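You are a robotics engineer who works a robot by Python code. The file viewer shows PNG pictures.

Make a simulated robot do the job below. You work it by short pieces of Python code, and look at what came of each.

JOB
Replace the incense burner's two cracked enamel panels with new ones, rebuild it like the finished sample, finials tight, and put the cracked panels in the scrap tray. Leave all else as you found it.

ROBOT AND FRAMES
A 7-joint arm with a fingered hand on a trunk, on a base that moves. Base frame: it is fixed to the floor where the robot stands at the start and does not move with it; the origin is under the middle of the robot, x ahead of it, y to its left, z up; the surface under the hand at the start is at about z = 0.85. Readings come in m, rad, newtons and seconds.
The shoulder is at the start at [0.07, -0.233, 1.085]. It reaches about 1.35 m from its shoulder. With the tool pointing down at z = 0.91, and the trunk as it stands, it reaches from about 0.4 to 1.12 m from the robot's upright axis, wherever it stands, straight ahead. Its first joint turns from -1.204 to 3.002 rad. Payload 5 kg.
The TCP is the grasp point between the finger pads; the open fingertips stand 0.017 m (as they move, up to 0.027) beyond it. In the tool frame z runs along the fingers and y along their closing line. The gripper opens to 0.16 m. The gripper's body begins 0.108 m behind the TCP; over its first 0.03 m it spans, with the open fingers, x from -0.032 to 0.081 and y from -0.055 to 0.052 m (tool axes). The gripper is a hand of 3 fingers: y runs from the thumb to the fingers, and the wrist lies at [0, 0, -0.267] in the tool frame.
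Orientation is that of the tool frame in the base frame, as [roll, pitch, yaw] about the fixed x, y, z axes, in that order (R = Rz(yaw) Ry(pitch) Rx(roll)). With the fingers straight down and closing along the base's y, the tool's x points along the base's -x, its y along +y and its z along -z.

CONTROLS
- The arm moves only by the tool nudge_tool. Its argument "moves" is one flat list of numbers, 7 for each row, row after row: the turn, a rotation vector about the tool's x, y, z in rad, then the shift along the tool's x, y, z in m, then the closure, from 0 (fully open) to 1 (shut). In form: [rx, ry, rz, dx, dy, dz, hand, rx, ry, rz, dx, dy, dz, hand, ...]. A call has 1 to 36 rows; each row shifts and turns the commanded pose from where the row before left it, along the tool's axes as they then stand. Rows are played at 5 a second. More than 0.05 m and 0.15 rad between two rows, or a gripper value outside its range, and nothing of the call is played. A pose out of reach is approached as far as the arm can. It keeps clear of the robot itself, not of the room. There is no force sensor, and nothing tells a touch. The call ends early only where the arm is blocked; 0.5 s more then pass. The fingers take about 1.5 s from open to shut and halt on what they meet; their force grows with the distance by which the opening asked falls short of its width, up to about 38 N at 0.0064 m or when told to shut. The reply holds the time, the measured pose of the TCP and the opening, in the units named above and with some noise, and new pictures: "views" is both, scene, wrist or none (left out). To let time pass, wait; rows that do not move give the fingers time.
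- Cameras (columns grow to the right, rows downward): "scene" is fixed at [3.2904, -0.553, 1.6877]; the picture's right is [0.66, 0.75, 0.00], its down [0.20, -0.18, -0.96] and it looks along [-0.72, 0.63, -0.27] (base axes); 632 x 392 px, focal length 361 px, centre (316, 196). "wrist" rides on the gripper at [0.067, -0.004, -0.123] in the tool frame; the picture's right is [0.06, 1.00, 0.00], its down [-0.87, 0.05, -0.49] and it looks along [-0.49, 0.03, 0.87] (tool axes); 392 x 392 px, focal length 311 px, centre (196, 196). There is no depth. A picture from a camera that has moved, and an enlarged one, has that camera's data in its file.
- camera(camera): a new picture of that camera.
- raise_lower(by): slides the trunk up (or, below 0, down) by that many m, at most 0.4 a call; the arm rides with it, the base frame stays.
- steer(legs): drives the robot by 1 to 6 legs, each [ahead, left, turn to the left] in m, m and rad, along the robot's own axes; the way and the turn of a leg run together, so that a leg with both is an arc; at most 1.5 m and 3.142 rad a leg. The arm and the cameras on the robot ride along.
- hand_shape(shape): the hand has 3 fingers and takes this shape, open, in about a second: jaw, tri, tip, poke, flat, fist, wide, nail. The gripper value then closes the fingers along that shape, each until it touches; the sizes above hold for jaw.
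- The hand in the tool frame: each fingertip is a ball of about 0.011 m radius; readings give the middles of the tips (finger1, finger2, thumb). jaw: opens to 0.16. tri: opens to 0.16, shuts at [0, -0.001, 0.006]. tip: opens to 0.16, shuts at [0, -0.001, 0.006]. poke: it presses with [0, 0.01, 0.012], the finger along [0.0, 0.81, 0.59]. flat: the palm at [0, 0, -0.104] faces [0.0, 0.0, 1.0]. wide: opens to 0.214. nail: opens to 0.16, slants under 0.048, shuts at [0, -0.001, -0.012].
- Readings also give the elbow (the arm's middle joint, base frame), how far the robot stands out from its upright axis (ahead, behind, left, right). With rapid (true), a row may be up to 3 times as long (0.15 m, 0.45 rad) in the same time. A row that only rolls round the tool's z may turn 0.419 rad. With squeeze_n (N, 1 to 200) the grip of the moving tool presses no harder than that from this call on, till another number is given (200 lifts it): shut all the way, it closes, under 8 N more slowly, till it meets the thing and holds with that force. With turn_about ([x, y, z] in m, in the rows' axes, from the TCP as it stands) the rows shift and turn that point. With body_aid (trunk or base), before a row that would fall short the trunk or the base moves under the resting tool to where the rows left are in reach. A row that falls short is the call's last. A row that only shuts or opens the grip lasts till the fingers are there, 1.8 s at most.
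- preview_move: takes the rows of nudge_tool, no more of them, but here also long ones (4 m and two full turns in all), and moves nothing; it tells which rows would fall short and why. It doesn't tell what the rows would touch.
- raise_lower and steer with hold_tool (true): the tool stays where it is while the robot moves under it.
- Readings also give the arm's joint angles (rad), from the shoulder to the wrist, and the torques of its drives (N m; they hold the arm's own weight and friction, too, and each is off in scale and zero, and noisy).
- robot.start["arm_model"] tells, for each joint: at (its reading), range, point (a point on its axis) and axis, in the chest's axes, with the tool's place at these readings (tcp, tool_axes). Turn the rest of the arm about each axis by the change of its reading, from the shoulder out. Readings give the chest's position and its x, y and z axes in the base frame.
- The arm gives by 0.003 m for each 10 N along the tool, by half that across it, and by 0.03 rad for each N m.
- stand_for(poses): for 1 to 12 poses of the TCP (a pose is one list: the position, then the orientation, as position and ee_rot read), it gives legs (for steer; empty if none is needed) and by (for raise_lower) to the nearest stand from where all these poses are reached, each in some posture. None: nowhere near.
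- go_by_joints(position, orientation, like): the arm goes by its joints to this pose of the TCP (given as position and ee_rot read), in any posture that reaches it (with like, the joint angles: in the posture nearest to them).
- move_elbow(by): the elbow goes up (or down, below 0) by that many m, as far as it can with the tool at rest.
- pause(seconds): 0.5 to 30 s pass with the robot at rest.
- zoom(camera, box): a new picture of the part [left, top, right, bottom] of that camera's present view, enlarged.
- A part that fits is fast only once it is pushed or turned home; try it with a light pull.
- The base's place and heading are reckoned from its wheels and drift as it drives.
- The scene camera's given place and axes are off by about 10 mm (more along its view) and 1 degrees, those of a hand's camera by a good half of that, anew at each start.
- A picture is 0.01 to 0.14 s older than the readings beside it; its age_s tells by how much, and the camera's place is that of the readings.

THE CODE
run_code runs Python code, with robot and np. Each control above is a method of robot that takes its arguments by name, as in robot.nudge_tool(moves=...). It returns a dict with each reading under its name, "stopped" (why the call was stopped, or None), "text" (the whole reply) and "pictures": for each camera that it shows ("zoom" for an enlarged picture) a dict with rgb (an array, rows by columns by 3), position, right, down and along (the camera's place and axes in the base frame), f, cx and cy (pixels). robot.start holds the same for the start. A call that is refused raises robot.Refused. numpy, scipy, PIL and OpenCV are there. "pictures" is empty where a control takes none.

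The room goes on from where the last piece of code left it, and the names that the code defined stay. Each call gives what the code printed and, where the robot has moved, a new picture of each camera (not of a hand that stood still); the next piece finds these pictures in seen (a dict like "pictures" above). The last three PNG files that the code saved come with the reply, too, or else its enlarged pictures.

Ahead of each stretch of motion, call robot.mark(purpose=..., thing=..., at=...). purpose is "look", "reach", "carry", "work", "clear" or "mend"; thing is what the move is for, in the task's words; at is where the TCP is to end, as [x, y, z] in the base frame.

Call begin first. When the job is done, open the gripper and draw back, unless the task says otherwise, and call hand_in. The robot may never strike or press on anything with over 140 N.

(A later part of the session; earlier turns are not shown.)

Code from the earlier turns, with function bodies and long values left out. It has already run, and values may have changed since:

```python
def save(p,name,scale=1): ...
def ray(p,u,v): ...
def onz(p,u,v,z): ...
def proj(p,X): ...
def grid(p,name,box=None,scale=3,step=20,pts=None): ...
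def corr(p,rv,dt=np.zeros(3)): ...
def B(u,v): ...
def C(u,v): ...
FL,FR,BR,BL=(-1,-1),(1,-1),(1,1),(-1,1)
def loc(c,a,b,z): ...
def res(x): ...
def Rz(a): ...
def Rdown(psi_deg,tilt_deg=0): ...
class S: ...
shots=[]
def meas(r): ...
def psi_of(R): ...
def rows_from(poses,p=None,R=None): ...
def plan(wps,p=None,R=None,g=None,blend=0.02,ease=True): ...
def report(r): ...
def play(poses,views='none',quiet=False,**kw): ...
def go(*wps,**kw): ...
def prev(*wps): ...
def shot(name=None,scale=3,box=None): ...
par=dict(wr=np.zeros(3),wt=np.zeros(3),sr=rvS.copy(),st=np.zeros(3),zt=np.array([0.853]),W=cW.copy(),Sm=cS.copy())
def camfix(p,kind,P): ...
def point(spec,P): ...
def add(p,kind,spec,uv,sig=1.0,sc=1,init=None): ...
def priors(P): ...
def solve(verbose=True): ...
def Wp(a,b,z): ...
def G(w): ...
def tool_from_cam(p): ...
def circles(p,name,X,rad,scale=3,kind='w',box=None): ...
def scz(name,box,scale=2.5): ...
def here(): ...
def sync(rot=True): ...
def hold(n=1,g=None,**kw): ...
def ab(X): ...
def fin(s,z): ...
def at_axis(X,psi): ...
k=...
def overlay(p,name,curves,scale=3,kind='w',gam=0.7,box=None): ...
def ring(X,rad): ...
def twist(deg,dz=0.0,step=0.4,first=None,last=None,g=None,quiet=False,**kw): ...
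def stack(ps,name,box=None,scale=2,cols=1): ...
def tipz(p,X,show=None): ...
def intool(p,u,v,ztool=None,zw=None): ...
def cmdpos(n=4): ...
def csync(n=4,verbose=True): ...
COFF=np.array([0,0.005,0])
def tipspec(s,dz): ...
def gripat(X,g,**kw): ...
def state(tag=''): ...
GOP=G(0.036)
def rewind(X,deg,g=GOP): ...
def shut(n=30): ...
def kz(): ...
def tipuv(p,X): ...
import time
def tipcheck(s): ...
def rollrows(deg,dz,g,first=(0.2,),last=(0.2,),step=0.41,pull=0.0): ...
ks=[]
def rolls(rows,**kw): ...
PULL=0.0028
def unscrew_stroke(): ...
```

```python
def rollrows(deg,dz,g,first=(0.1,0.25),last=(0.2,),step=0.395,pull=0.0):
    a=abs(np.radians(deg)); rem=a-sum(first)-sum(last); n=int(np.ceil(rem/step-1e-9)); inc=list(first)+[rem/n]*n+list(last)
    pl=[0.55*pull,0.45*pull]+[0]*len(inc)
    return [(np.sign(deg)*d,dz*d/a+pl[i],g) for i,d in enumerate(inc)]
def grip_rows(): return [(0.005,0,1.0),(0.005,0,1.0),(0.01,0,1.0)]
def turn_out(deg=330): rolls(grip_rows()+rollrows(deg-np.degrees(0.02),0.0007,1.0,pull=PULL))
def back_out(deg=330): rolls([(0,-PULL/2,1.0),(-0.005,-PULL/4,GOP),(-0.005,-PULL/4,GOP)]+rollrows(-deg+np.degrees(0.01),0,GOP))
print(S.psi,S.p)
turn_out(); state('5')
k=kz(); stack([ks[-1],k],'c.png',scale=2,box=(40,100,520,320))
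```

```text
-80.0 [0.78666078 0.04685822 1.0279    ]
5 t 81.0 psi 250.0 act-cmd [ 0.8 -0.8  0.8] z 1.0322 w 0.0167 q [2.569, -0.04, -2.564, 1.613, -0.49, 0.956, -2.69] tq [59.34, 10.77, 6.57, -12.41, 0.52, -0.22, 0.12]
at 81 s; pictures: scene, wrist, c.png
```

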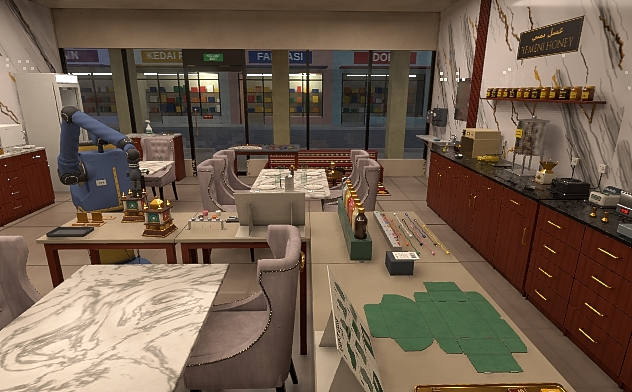

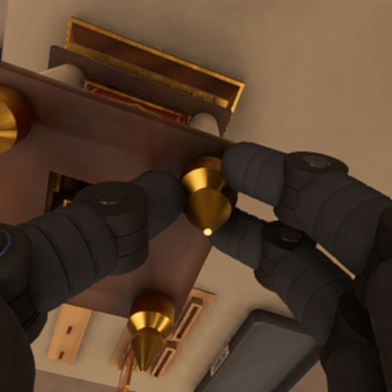

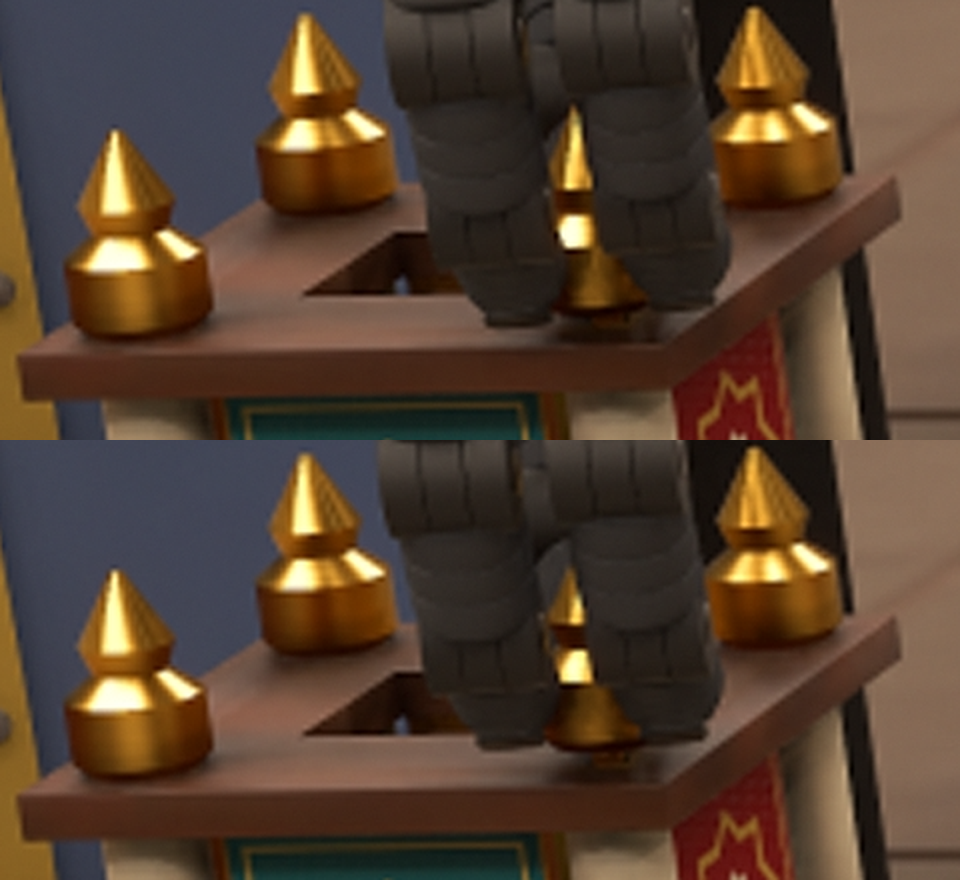

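```python
z=shot('a.png',box=[150,140,270,260],scale=2)
r=go(dict(p=S.p+[0,0,0.003],v=0.002),quiet=True); state('pull')
k9=kz(); stack([k,k9],'c.png',scale=2,box=(40,100,520,320)); z=shot('b.png',box=[150,140,270,260],scale=2)
```

```text
shot 27
pull t 81.7 psi 250.0 act-cmd [-0.5 -0.4 -1.2] z 1.0332 w 0.0166 q [2.573, -0.04, -2.564, 1.611, -0.492, 0.962, -2.69] tq [60.66, 10.64, 6.49, -13.42, 0.33, -0.3, 0.14]
shot 28
at 82 s; pictures: scene, wrist, a.png, c.png, b.png
```

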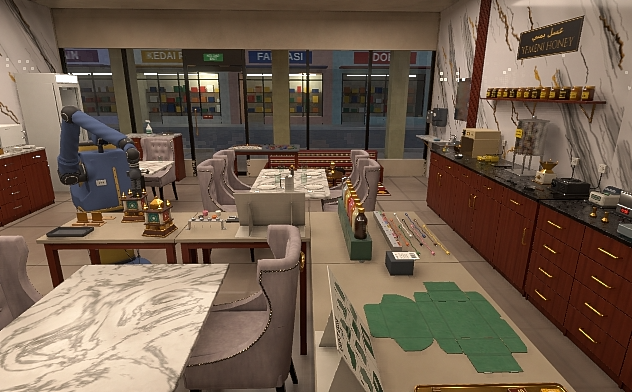

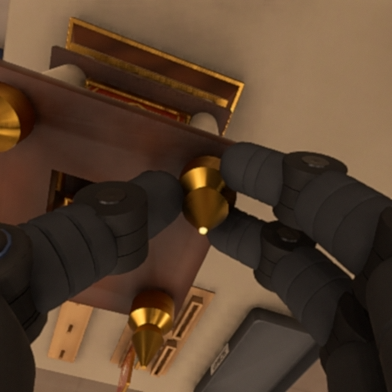

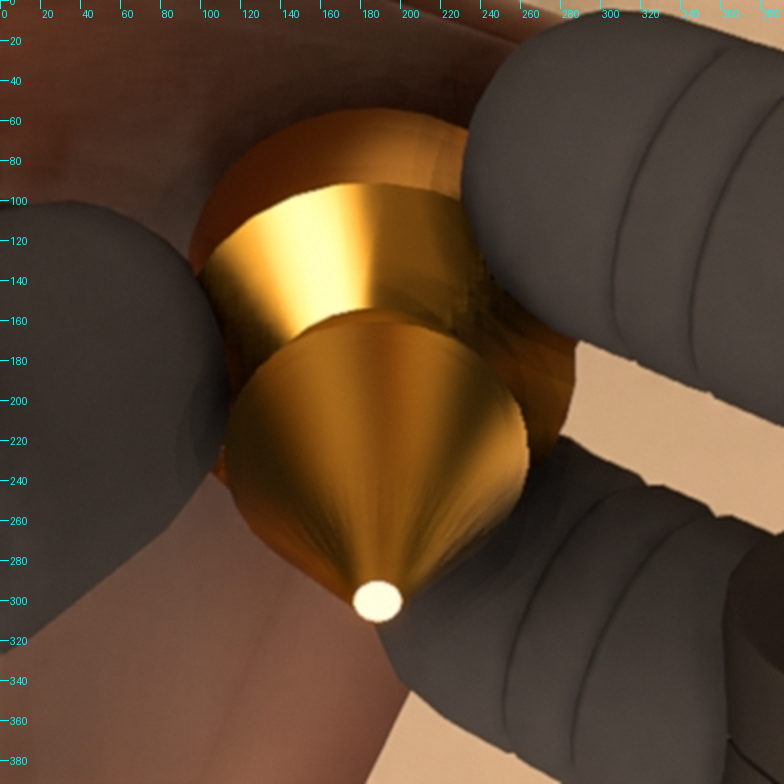

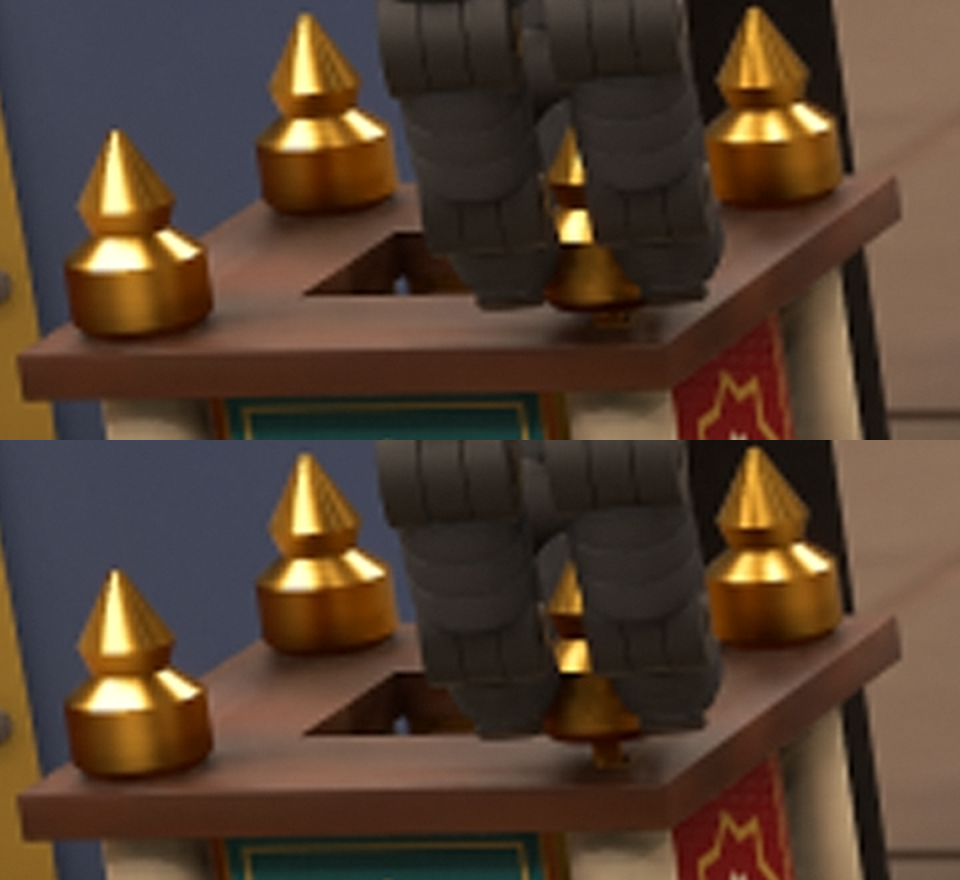

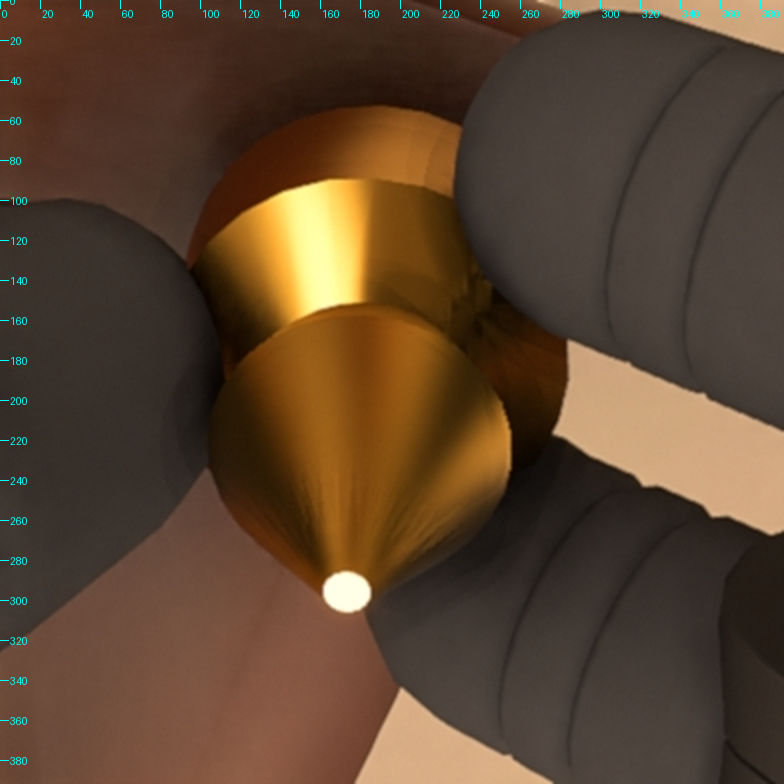

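```python
PARK={FR:Wp(0.05,-0.175,0),FL:Wp(-0.005,-0.175,0),BR:Wp(-0.06,-0.175,0),BL:Wp(-0.115,-0.175,0)}
robot.mark(purpose='carry',thing='first finial',at=list(PARK[FR]+[0,0,0.872]))
r=go(dict(p=S.p+[0.0005,0,0.008],v=0.003),dict(p=S.p+[0.0005,0,0.025],v=0.008),quiet=True,squeeze_n=14); state('up')
k10=kz(); stack([k10],'c.png',scale=3,box=(40,30,520,320)); z=shot('b.png',box=[150,140,270,260],scale=2)
```

```text
up t 83.4 psi 250.0 act-cmd [-0.8  0.7 -0.2] z 1.0592 w 0.0151 q [2.595, -0.042, -2.564, 1.592, -0.496, 1.0, -2.695] tq [59.54, 12.52, 5.13, -12.56, -0.25, 0.07, 0.19]
shot 29
at 83 s; pictures: scene, wrist, c.png, b.png
```

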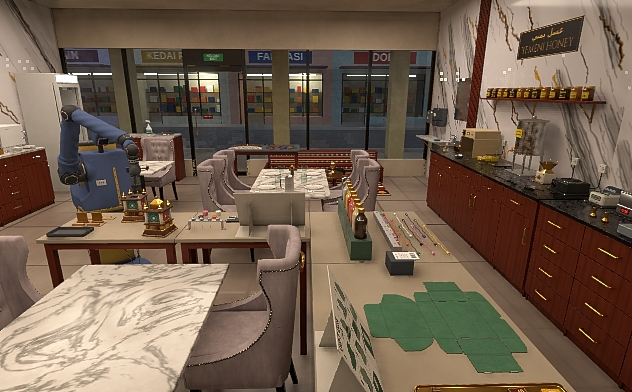

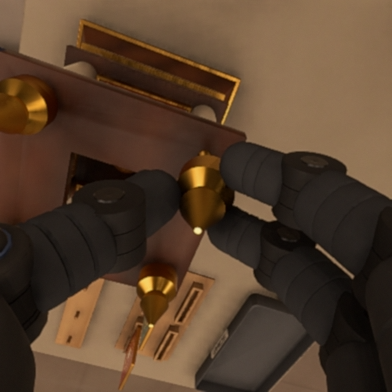

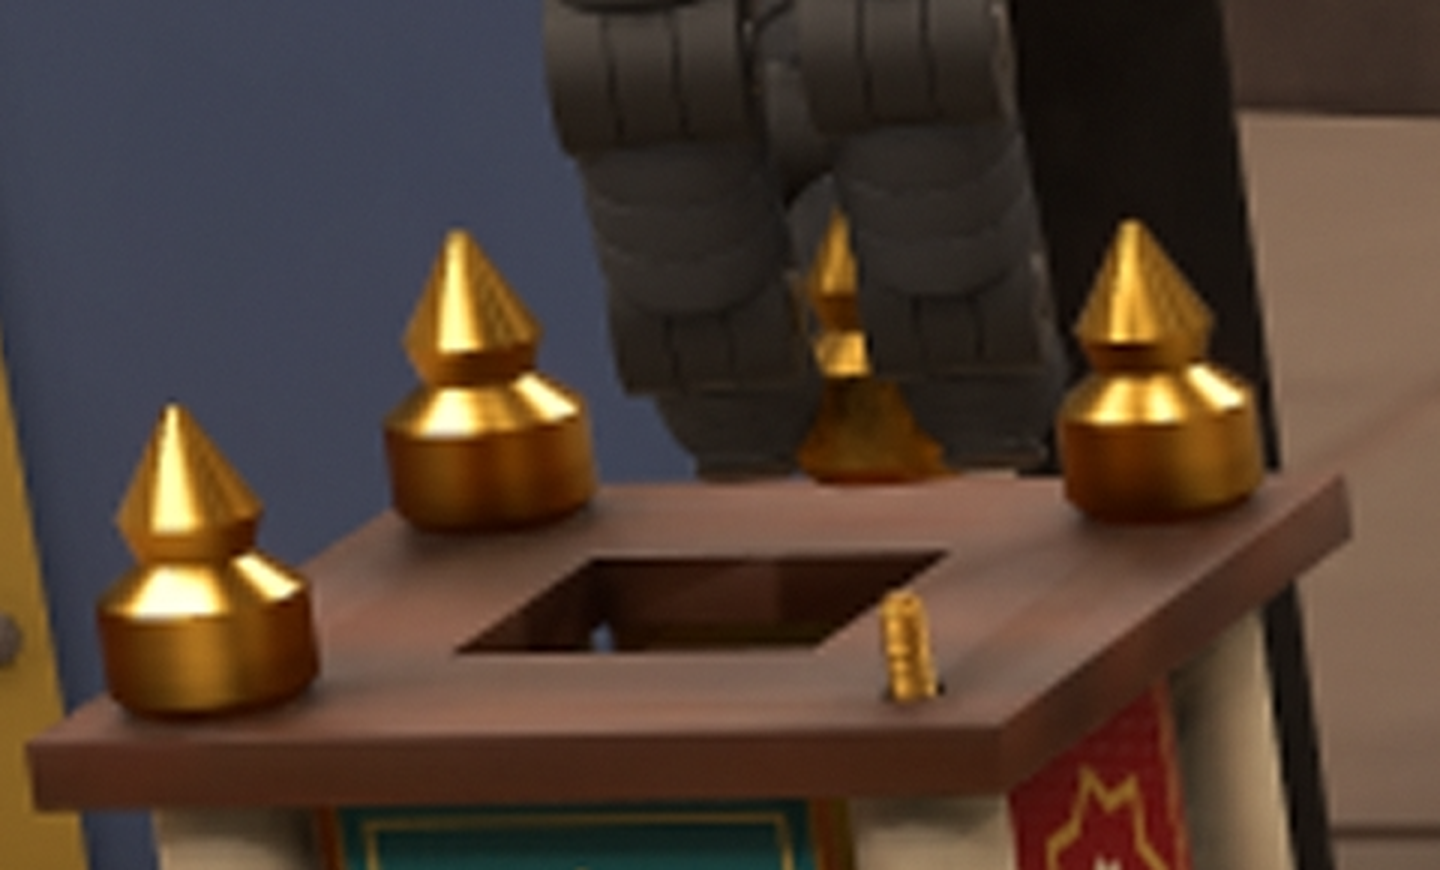

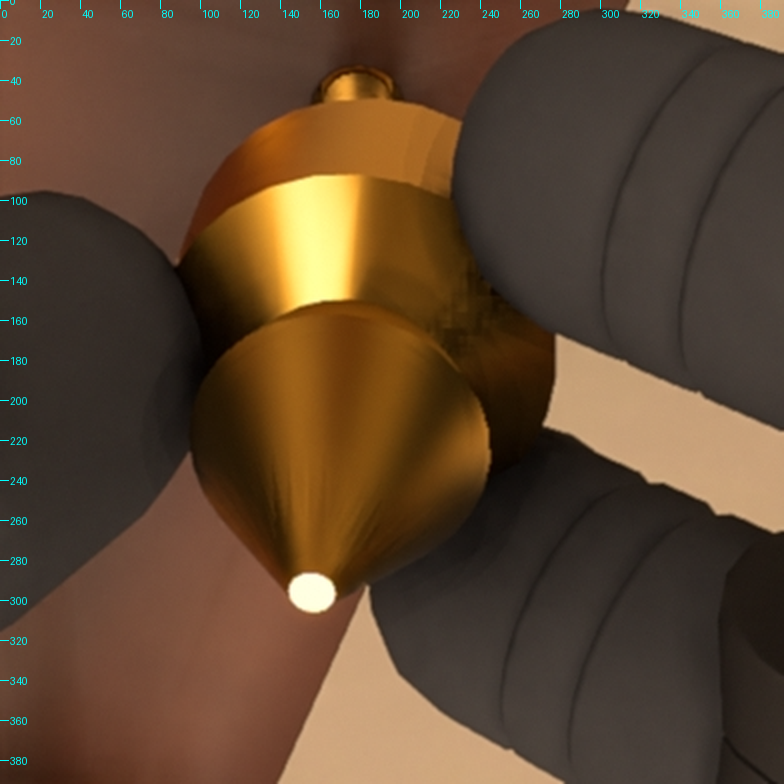

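```python
S.psi=234
X=PARK[FR]
r=go(dict(**at_axis(Wp(0.05,-0.175,1.062),S.psi),v=0.03,b=0.035),dict(**at_axis(X+[0,0,0.90],S.psi),v=0.035),dict(**at_axis(X+[0,0,0.8745],S.psi),v=0.009),quiet=True); state('down')
z=shot('a.png',box=[150,140,270,260],scale=2)
k=scz('b.png',[122,210,152,238],2)
```

```text
down t 86.2 psi 234 act-cmd [-1.  -0.2 -0.8] z 0.8737 w 0.0156 q [2.232, 0.07, -2.492, 1.435, -0.785, 0.756, -2.728] tq [77.18, 3.38, 9.02, -10.91, -0.12, 0.27, 0.23]
shot 30
at 86 s; pictures: scene, wrist, a.png, b.png
```

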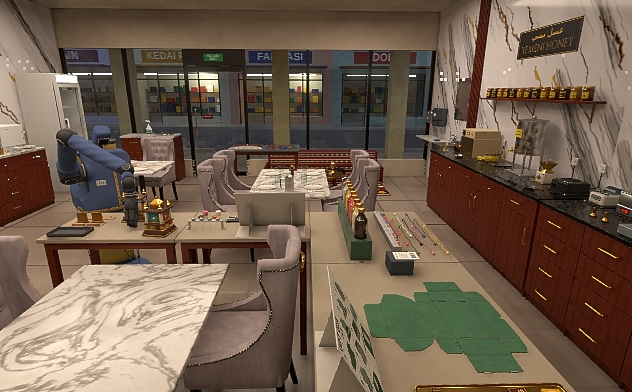

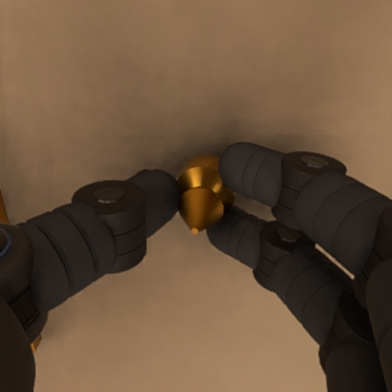

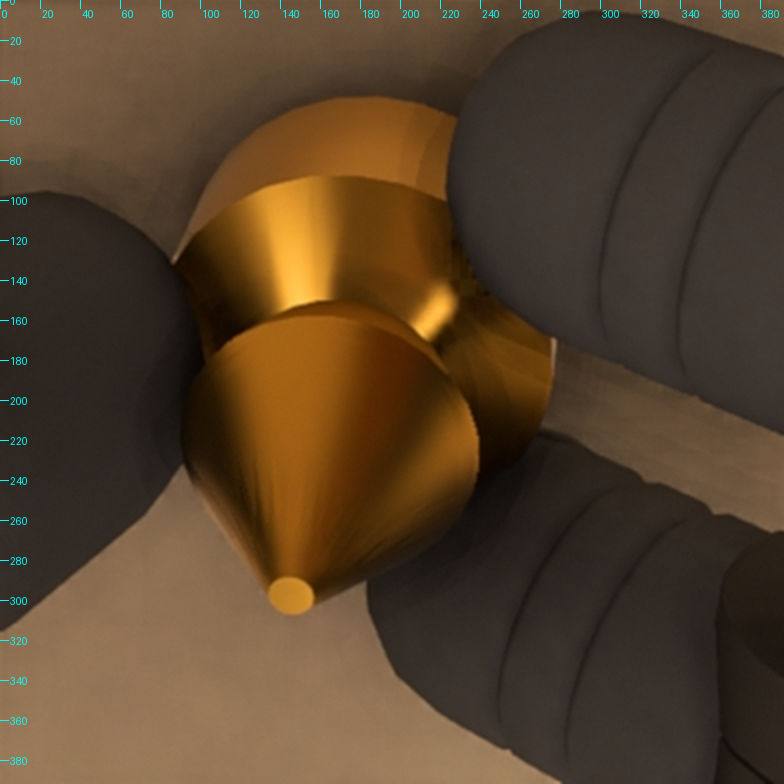

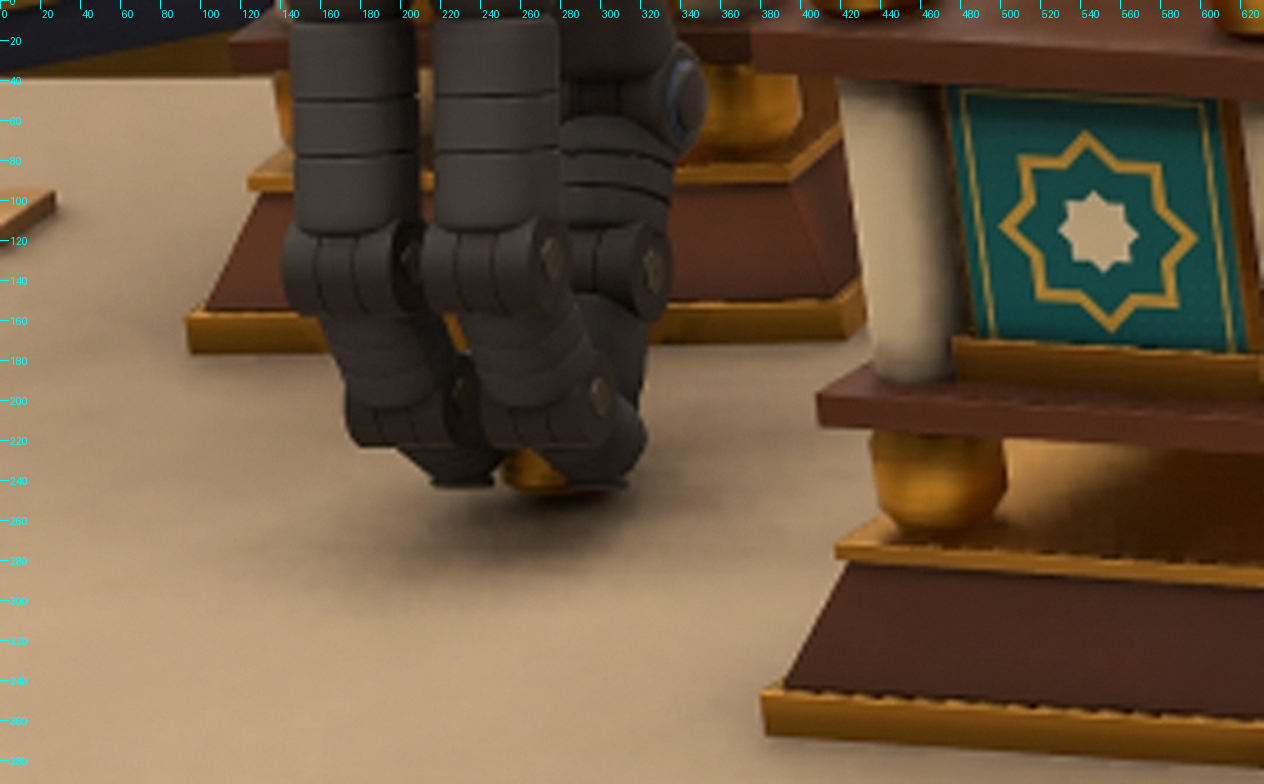

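```python
r=go(dict(p=S.p+[0,0,-0.003],v=0.0015),quiet=True); state('down')
z=shot('a.png',box=[150,140,270,260],scale=2)
robot.mark(purpose='clear',thing='first finial',at=list(S.p+[0,0,0.06]))
play([(S.p,S.R,G(0.016)),(S.p,S.R,G(0.04))],quiet=True); state('open')
z=shot('b.png',box=[150,140,270,260],scale=2)
```

```text
down t 86.7 psi 234 act-cmd [0.2 0.8 1.5] z 0.873 w 0.0157 q [2.229, 0.068, -2.492, 1.431, -0.785, 0.757, -2.728] tq [74.78, 3.58, 8.58, -10.7, -0.12, 0.12, 0.16]
shot 31
open t 87.9 psi 234 act-cmd [-1.2  1.3 -0. ] z 0.8715 w 0.0418 q [2.229, 0.068, -2.492, 1.431, -0.784, 0.756, -2.728] tq [74.72, 4.51, 8.76, -10.43, -0.19, 0.21, 0.2]
shot 32
at 88 s; pictures: scene, wrist, a.png, b.png
```

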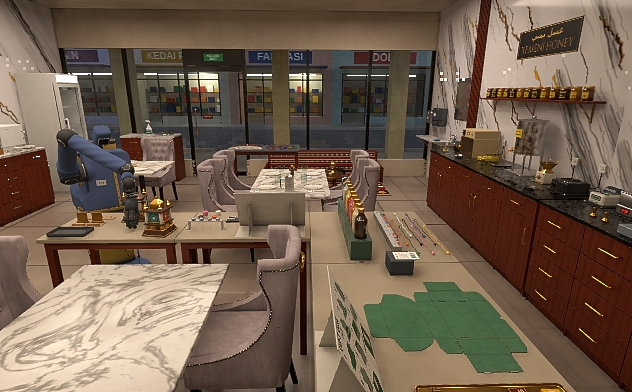

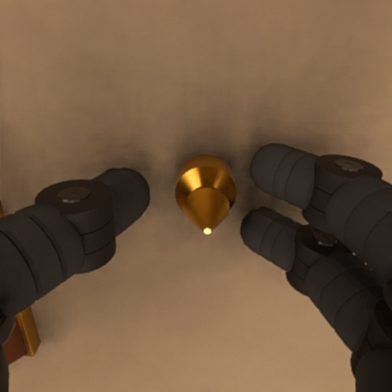

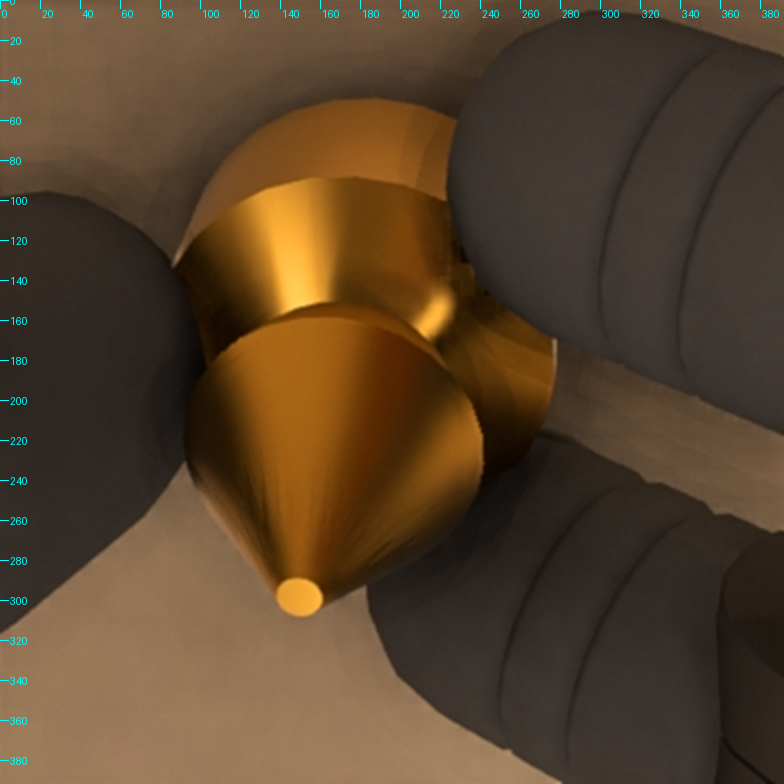

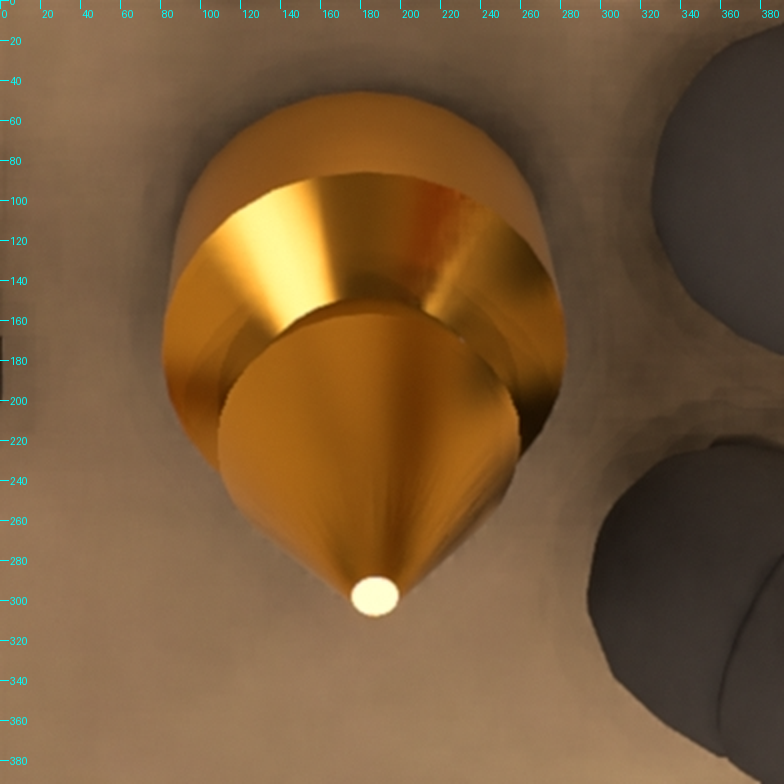

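```python
FH=0.0427
FPOS={FR:onz(camfix(shots[32],'w',par),375/2,596/2,par['zt'][0]+FH)}; print(FPOS[FR],PARK[FR])
csync(3)
ZF=par['top'][1]+0.018
def to_finial(s,psi1=-10):
    p0=S.p+S.R@COFF; psi0=S.psi; X=fin(s,0); f=lambda t:psi0+(psi1-psi0)*t
    go(dict(**at_axis([p0[0],p0[1],0.925],psi0),v=0.025,b=0.01),dict(**at_axis([p0[0],p0[1],1.09],f(0.42)),v=0.035,w=0.3,b=0.045),dict(**at_axis([X[0],X[1],1.09],f(0.85)),v=0.035,w=0.3,b=0.025),dict(**at_axis([X[0],X[1],1.055],psi1),v=0.02,w=0.3),rapid=True,quiet=True)
    S.psi=psi1
    p=shot(); 
    go(dict(**at_axis(fin(s,ZF+0.008),psi1),v=0.014),dict(**at_axis(fin(s,ZF),psi1),v=0.008,g=GOP),quiet=True)
    return p
def back(deg=330,dz=0.0): rolls([(-0.003,dz/2,GOP),(-0.003,dz/2,GOP),(-0.01,0,GOP)]+rollrows(-deg+np.degrees(0.016),0,GOP))
def unscrew4():
    rolls([(0,0,1.0)]+rollrows(250-S.psi,0.0006,1.0,first=(0.06,0.12,0.25)),squeeze_n=30); state('1')
    back(dz=-0.0006)
    for i in range(3):
        rolls(grip_rows()+rollrows(330-np.degrees(0.02),0.0008,1.0)); state(str(i+2)); back(dz=-0.0006)
def unscrew_last():
    rolls([(0,0,1.0)]+rollrows(330,0.0008,1.0,pull=0.002),squeeze_n=20); state('5')
robot.mark(purpose='reach',thing='second finial',at=list(fin(FL,ZF)))
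p=to_finial(FL); state('at'); grid(p,'a.png',scale=2,pts=proj(camfix(p,'w',par),[fin(s,par['tip'][1]) for s in(FL,BL,BR)]))
q=shot(); grid(q,'b.png',scale=2,pts=proj(camfix(q,'w',par),[fin(s,par['tip'][1]) for s in(FL,BL,BR)]))
```

```text
[ 0.8970369  -0.02136423  0.89421185] [ 0.89785933 -0.02525898  0.        ]
csync [-0.2 -0.1 -0.7] [0.   0.   0.02] actual-cmd [-1.   1.3  0.6]
shot 33
at t 93.3 psi -10 act-cmd [-0.8 -0.1 -0.2] z 1.025 w 0.0367 q [2.365, 0.314, -2.094, 1.745, -1.21, 0.688, 1.531] tq [61.41, -0.46, 12.87, -9.56, -0.18, 0.3, 0.2]
shot 34
at 93 s; pictures: scene, wrist, a.png, b.png
```

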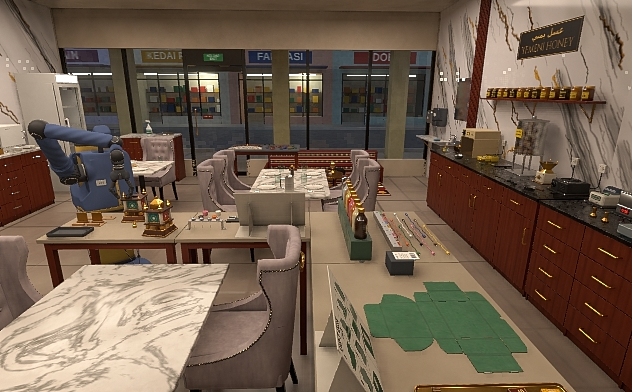

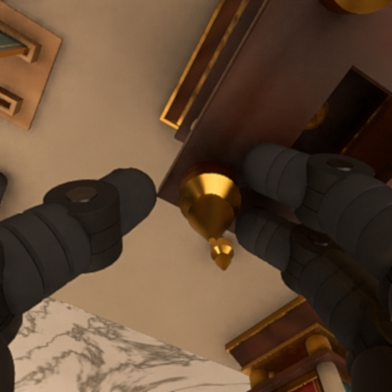

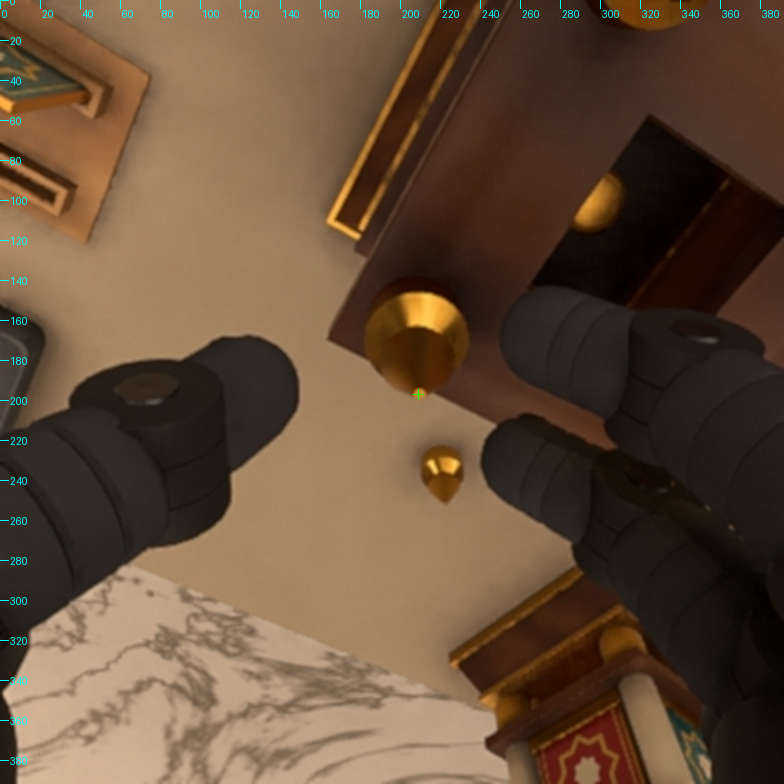

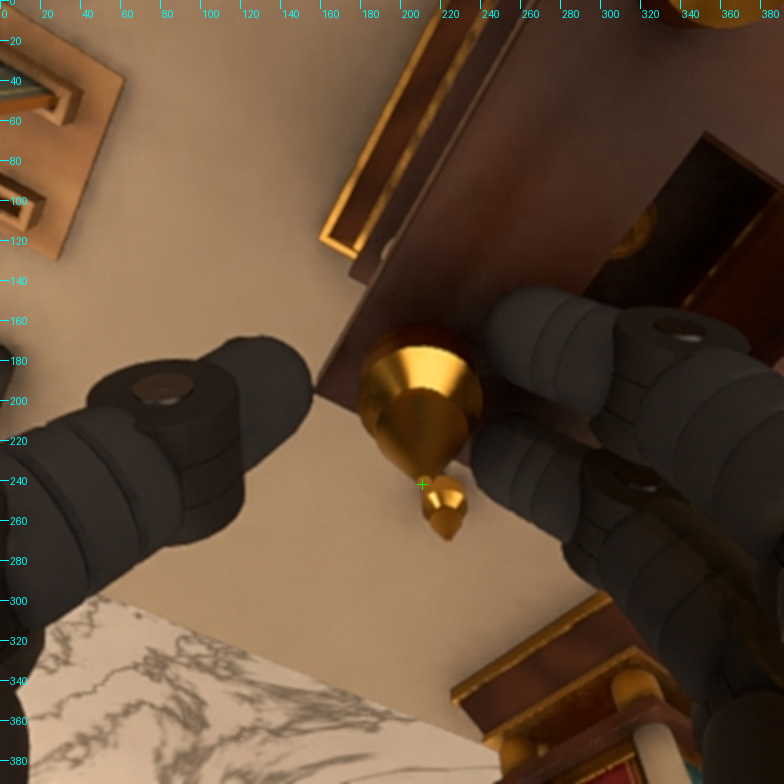

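```python
print(robot.preview_move(moves=[0,0,-np.radians(260)/13,0,0,0,1]*13+[0,0,np.radians(330)/15,0,0,0,1]*15)['text'])
robot.mark(purpose='work',thing='second finial (unscrew)',at=list(S.p))
unscrew4(); k=kz(); state('back')
unscrew_last(); k2_=kz()
stack([k,k2_],'c.png',scale=2,box=(0,100,480,320)); z=shot('b.png',box=[150,140,270,260],scale=2)
```

```text
every row is in reach
fingertips at the last pose, as now bent (base frame): [[0.761, -0.012, 1.019], [0.768, -0.041, 1.019], [0.708, -0.037, 1.021]]
1 t 97.6 psi 250.0 act-cmd [-1.1  2.6  1.6] z 1.0275 w 0.0056 q [2.642, 0.089, -2.555, 1.812, -0.543, 0.86, -2.737] tq [52.09, 6.67, 1.84, -10.79, -1.31, 0.16, 0.25]
2 t 106.5 psi 250.0 act-cmd [ 0.4 -0.8 -0.6] z 1.0255 w 0.0148 q [2.646, 0.086, -2.567, 1.808, -0.529, 0.869, -2.728] tq [56.27, 4.95, 8.01, -12.83, 0.53, 0.05, 0.18]
3 t 115.5 psi 250.0 act-cmd [0.  0.1 0.2] z 1.0264 w 0.015 q [2.641, 0.094, -2.557, 1.81, -0.543, 0.867, -2.733] tq [58.49, 6.21, 7.03, -13.67, -0.17, -0.18, 0.11]
4 t 124.5 psi 250.0 act-cmd [ 0.1 -0.3  0.1] z 1.0265 w 0.0137 q [2.648, 0.087, -2.566, 1.81, -0.532, 0.867, -2.735] tq [56.02, 7.32, 5.44, -11.5, -0.53, 0.95, 0.16]
back t 128.9 psi -80.0 act-cmd [-0.3 -0.1  2.8] z 1.0286 w 0.0367 q [2.295, 0.342, -1.977, 1.733, -1.33, 0.644, 2.73] tq [62.88, -1.03, 13.98, -8.7, -0.11, 0.14, 0.26]
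5 t 134.3 psi 250.0 act-cmd [0.5 1.2 2. ] z 1.0306 w 0.0143 q [2.641, 0.093, -2.553, 1.801, -0.548, 0.878, -2.733] tq [54.88, 5.09, 6.85, -11.95, -0.03, 0.16, 0.2]
shot 35
at 134 s; pictures: scene, wrist, c.png, b.png
```

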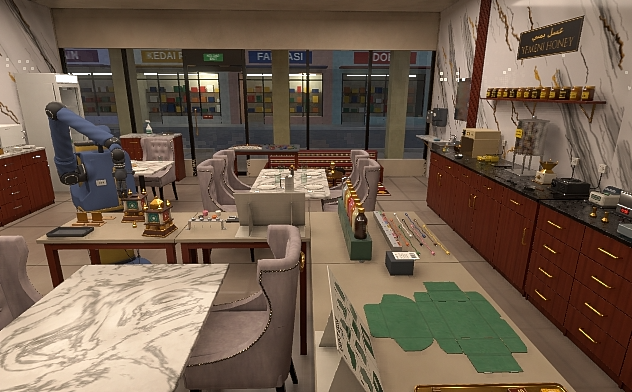

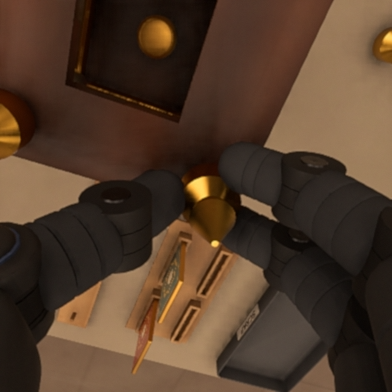

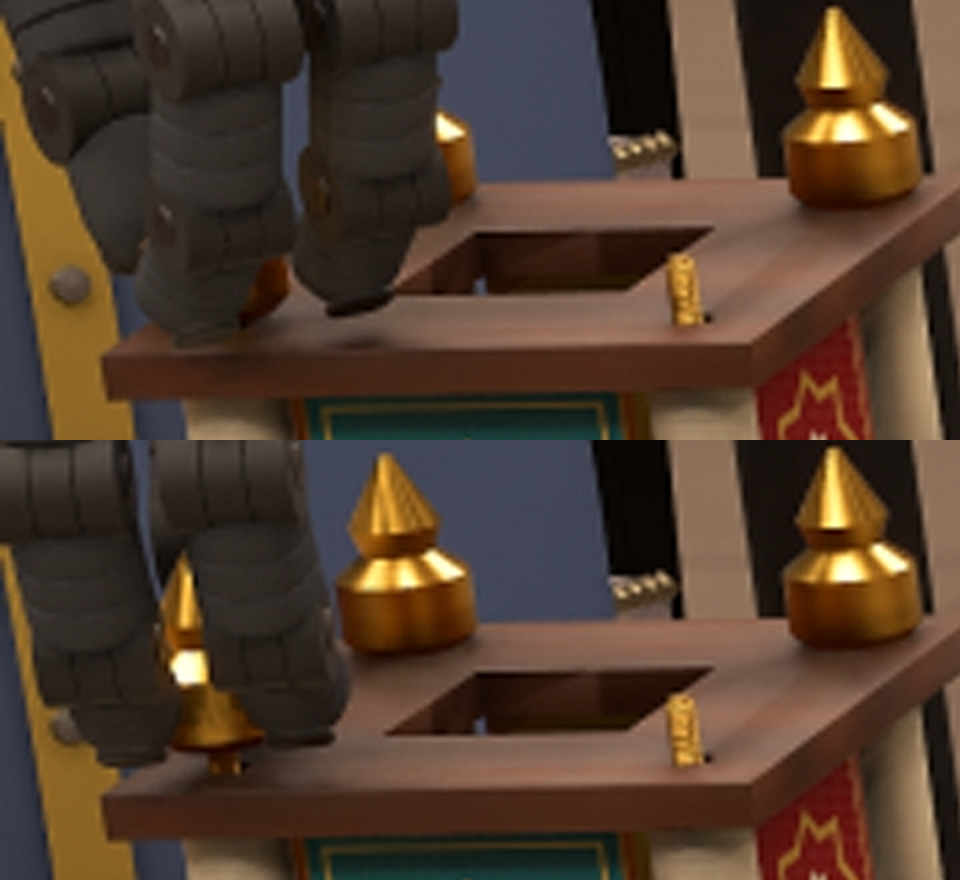

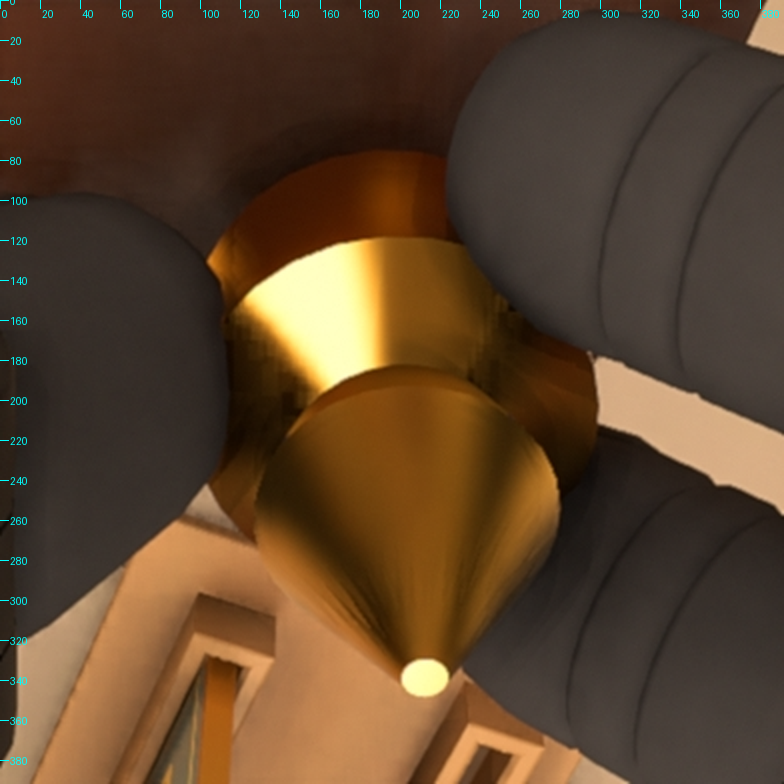

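```python
ZBOX=[150,140,270,260]
def lift_off():
    z0=here()[0][2]
    go(dict(p=S.p+[0,0,0.004],v=0.002),quiet=True,squeeze_n=14); e=here()[0]-S.p; state('try')
    if e[2]<-0.0028: raise RuntimeError('still held')
def tipdisc(p):
    """centre of the finial's bright tip disc in a wrist zoom"""
    import cv2
    a=p['rgb'].astype(float); g=cv2.GaussianBlur(a[...,0]+a[...,1],(0,0),2); resp=cv2.GaussianBlur(g,(0,0),6)-cv2.GaussianBlur(g,(0,0),12)
    resp[:260]=-1e9; resp[:,:120]=-1e9; resp[:,270:]=-1e9; v,u=np.unravel_index(resp.argmax(),resp.shape)
    w=g[v-16:v+17,u-16:u+17]; m=w>(w[13:20,13:20].mean()+np.median(w[[0,-1]]))/2
    n,lab=cv2.connectedComponents(m.astype(np.uint8)); m=lab==lab[16,16]; yy,xx=np.nonzero(m)
    return u-16+xx.mean()+.5,v-16+yy.mean()+.5,m.sum()
def carry_down(s,below,name):
    X=PARK[s]; p0=S.p+S.R@COFF; psi0=S.psi; S.psi=234; zc=par['zt'][0]+below
    top=1.085 if s in (BR,BL) else 1.06
    go(dict(**at_axis(p0+[0,0,0.012],psi0),v=0.005,b=0.003),dict(**at_axis([p0[0],p0[1],top],psi0),v=0.016,b=0.015),dict(**at_axis([X[0],X[1],top-0.005],S.psi),v=0.032,b=0.035),dict(**at_axis(X+[0,0,0.90],S.psi),v=0.035),dict(**at_axis(X+[0,0,zc+0.005],S.psi),v=0.011),dict(**at_axis(X+[0,0,zc-0.0005],S.psi),v=0.003),quiet=True); state('down')
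    za=shot(box=ZBOX)
    robot.mark(purpose='clear',thing=name,at=list(S.p+[0,0,0.06]))
    play([(S.p,S.R,G(0.016)),(S.p,S.R,G(0.04))],quiet=True); state('open')
    zb=shot(box=ZBOX); u,v,n=tipdisc(zb); FPOS[s]=onz(camfix(zb,'w',par),u,v,par['zt'][0]+FH); print(u,v,n,FPOS[s],X)
    stack([za,zb],'b.png',scale=2,cols=2)
robot.mark(purpose='carry',thing='second finial',at=list(PARK[FL]+[0,0,0.869]))
below=here()[0][2]-(par['top'][1]+0.0056); print(below,tipdisc(shots[35]),tipdisc(shots[32]))
lift_off()
carry_down(FL,below,'second finial')
```

```text
0.017784339155114903 (np.float64(211.95169712793734), np.float64(340.0430809399478), np.int64(383)) (np.float64(187.59714285714284), np.float64(298.51714285714286), np.int64(350))
try t 135.3 psi 250.0 act-cmd [0.6 0.3 2.5] z 1.0351 w 0.0144 q [2.628, 0.117, -2.515, 1.794, -0.616, 0.876, -2.761] tq [54.93, 4.19, 7.02, -11.98, -0.25, 0.23, 0.18]
down t 139.2 psi 234 act-cmd [ 0.9 -0.2  4.4] z 0.8732 w 0.0144 q [2.262, 0.161, -2.48, 1.553, -0.808, 0.691, -2.737] tq [73.65, 1.13, 9.87, -10.33, -0.14, 0.09, 0.21]
shot 36
open t 140.4 psi 234 act-cmd [ 1.1 -0.2  4.9] z 0.8737 w 0.0403 q [2.264, 0.161, -2.48, 1.553, -0.808, 0.691, -2.737] tq [72.06, 0.62, 9.83, -10.08, -0.17, 0.21, 0.19]
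shot 37
200.5512048192771 321.03614457831327 332 [ 0.86564458 -0.07196407  0.89421185] [ 0.8653777  -0.06964303  0.        ]
at 140 s; pictures: scene, wrist, b.png
```

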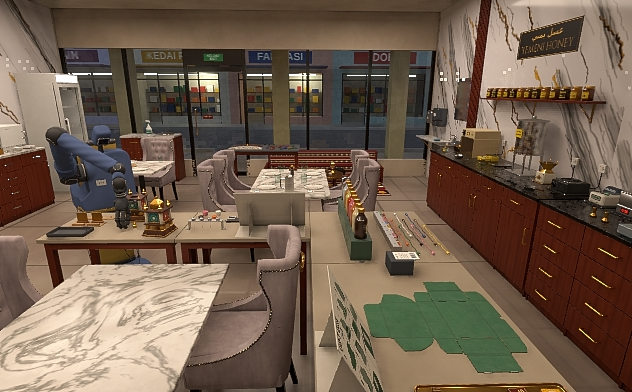

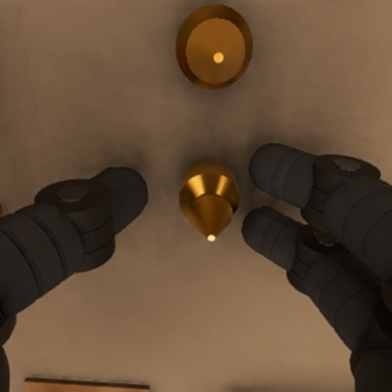

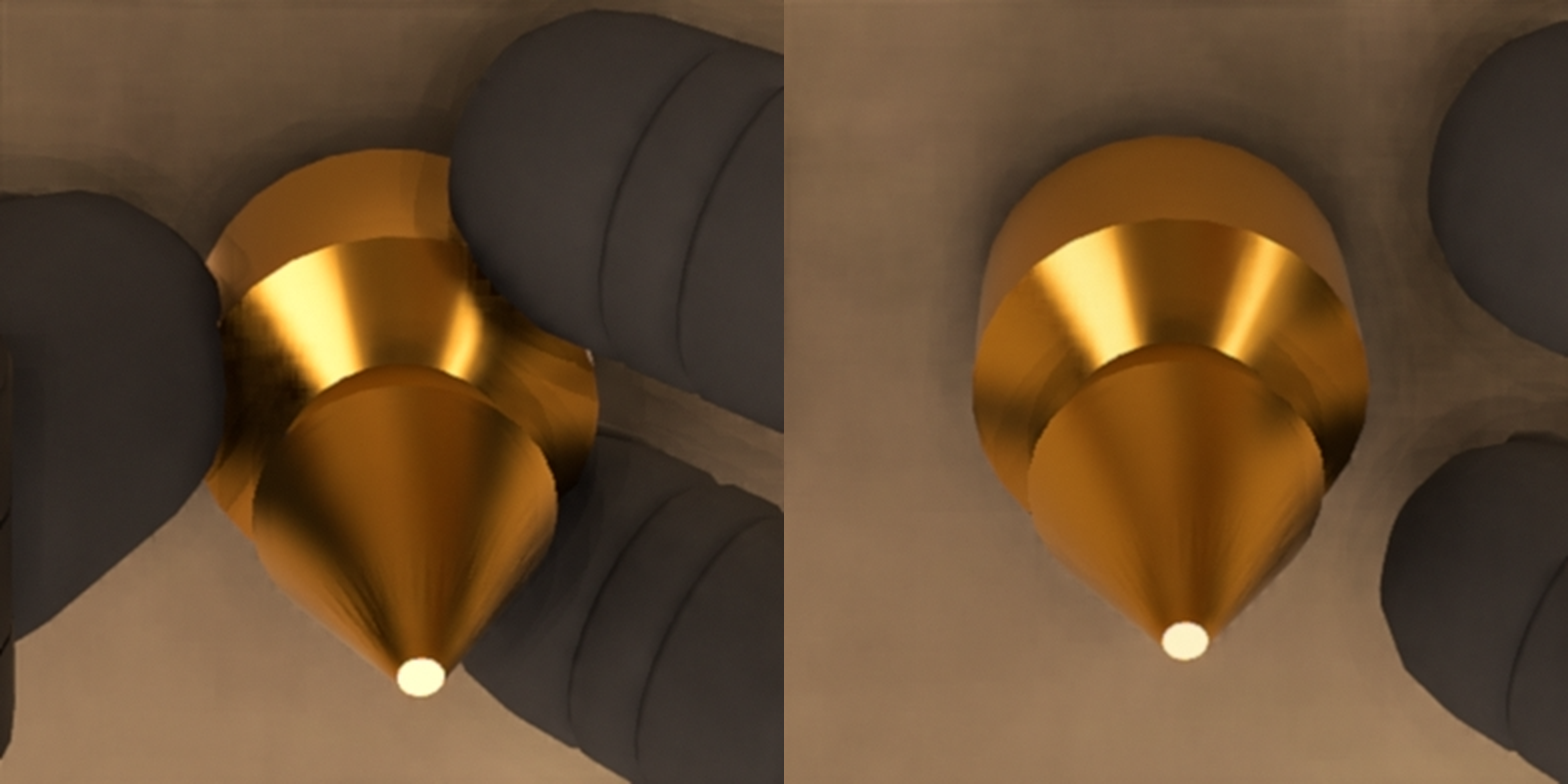

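```python
csync(3)
w=shot(); u,v=218.5,57.5; print(onz(camfix(w,'w',par),u,v,par['zt'][0]+FH),FPOS[FR])
ZF=par['top'][1]+0.017
robot.mark(purpose='reach',thing='third finial',at=list(fin(BR,ZF)))
p=to_finial(BR); state('at'); csync(3)
q=shot(); grid(q,'b.png',scale=2,pts=proj(camfix(q,'w',par),[fin(s,par['tip'][1]) for s in(FL,BL,BR)]))
print(robot.preview_move(moves=[0,0,-np.radians(260)/13,0,0,0,1]*13+[0,0,np.radians(330)/15,0,0,0,1]*15)['text'])
```

```text
csync [ 0.4 -0.1  3.4] [-0.    0.01 -0.13] actual-cmd [ 0.7 -0.1  1.5]
shot 38
[ 0.89827887 -0.02190197  0.89421185] [ 0.8970369  -0.02136423  0.89421185]
shot 39
at t 145.9 psi -10 act-cmd [ 0.5 -0.3  1.7] z 1.0259 w 0.0347 q [2.339, 0.141, -2.014, 1.667, -1.18, 0.721, 1.672] tq [62.0, 5.92, 12.06, -9.48, -0.16, 0.33, 0.17]
csync [-0.1  0.  -0.2] [ 0.    0.   -0.03] actual-cmd [ 0.6 -0.4  1.9]
shot 40
every row is in reach
fingertips at the last pose, as now bent (base frame): [[0.741, 0.117, 1.018], [0.747, 0.088, 1.017], [0.687, 0.092, 1.019]]
at 146 s; pictures: scene, wrist, b.png
```

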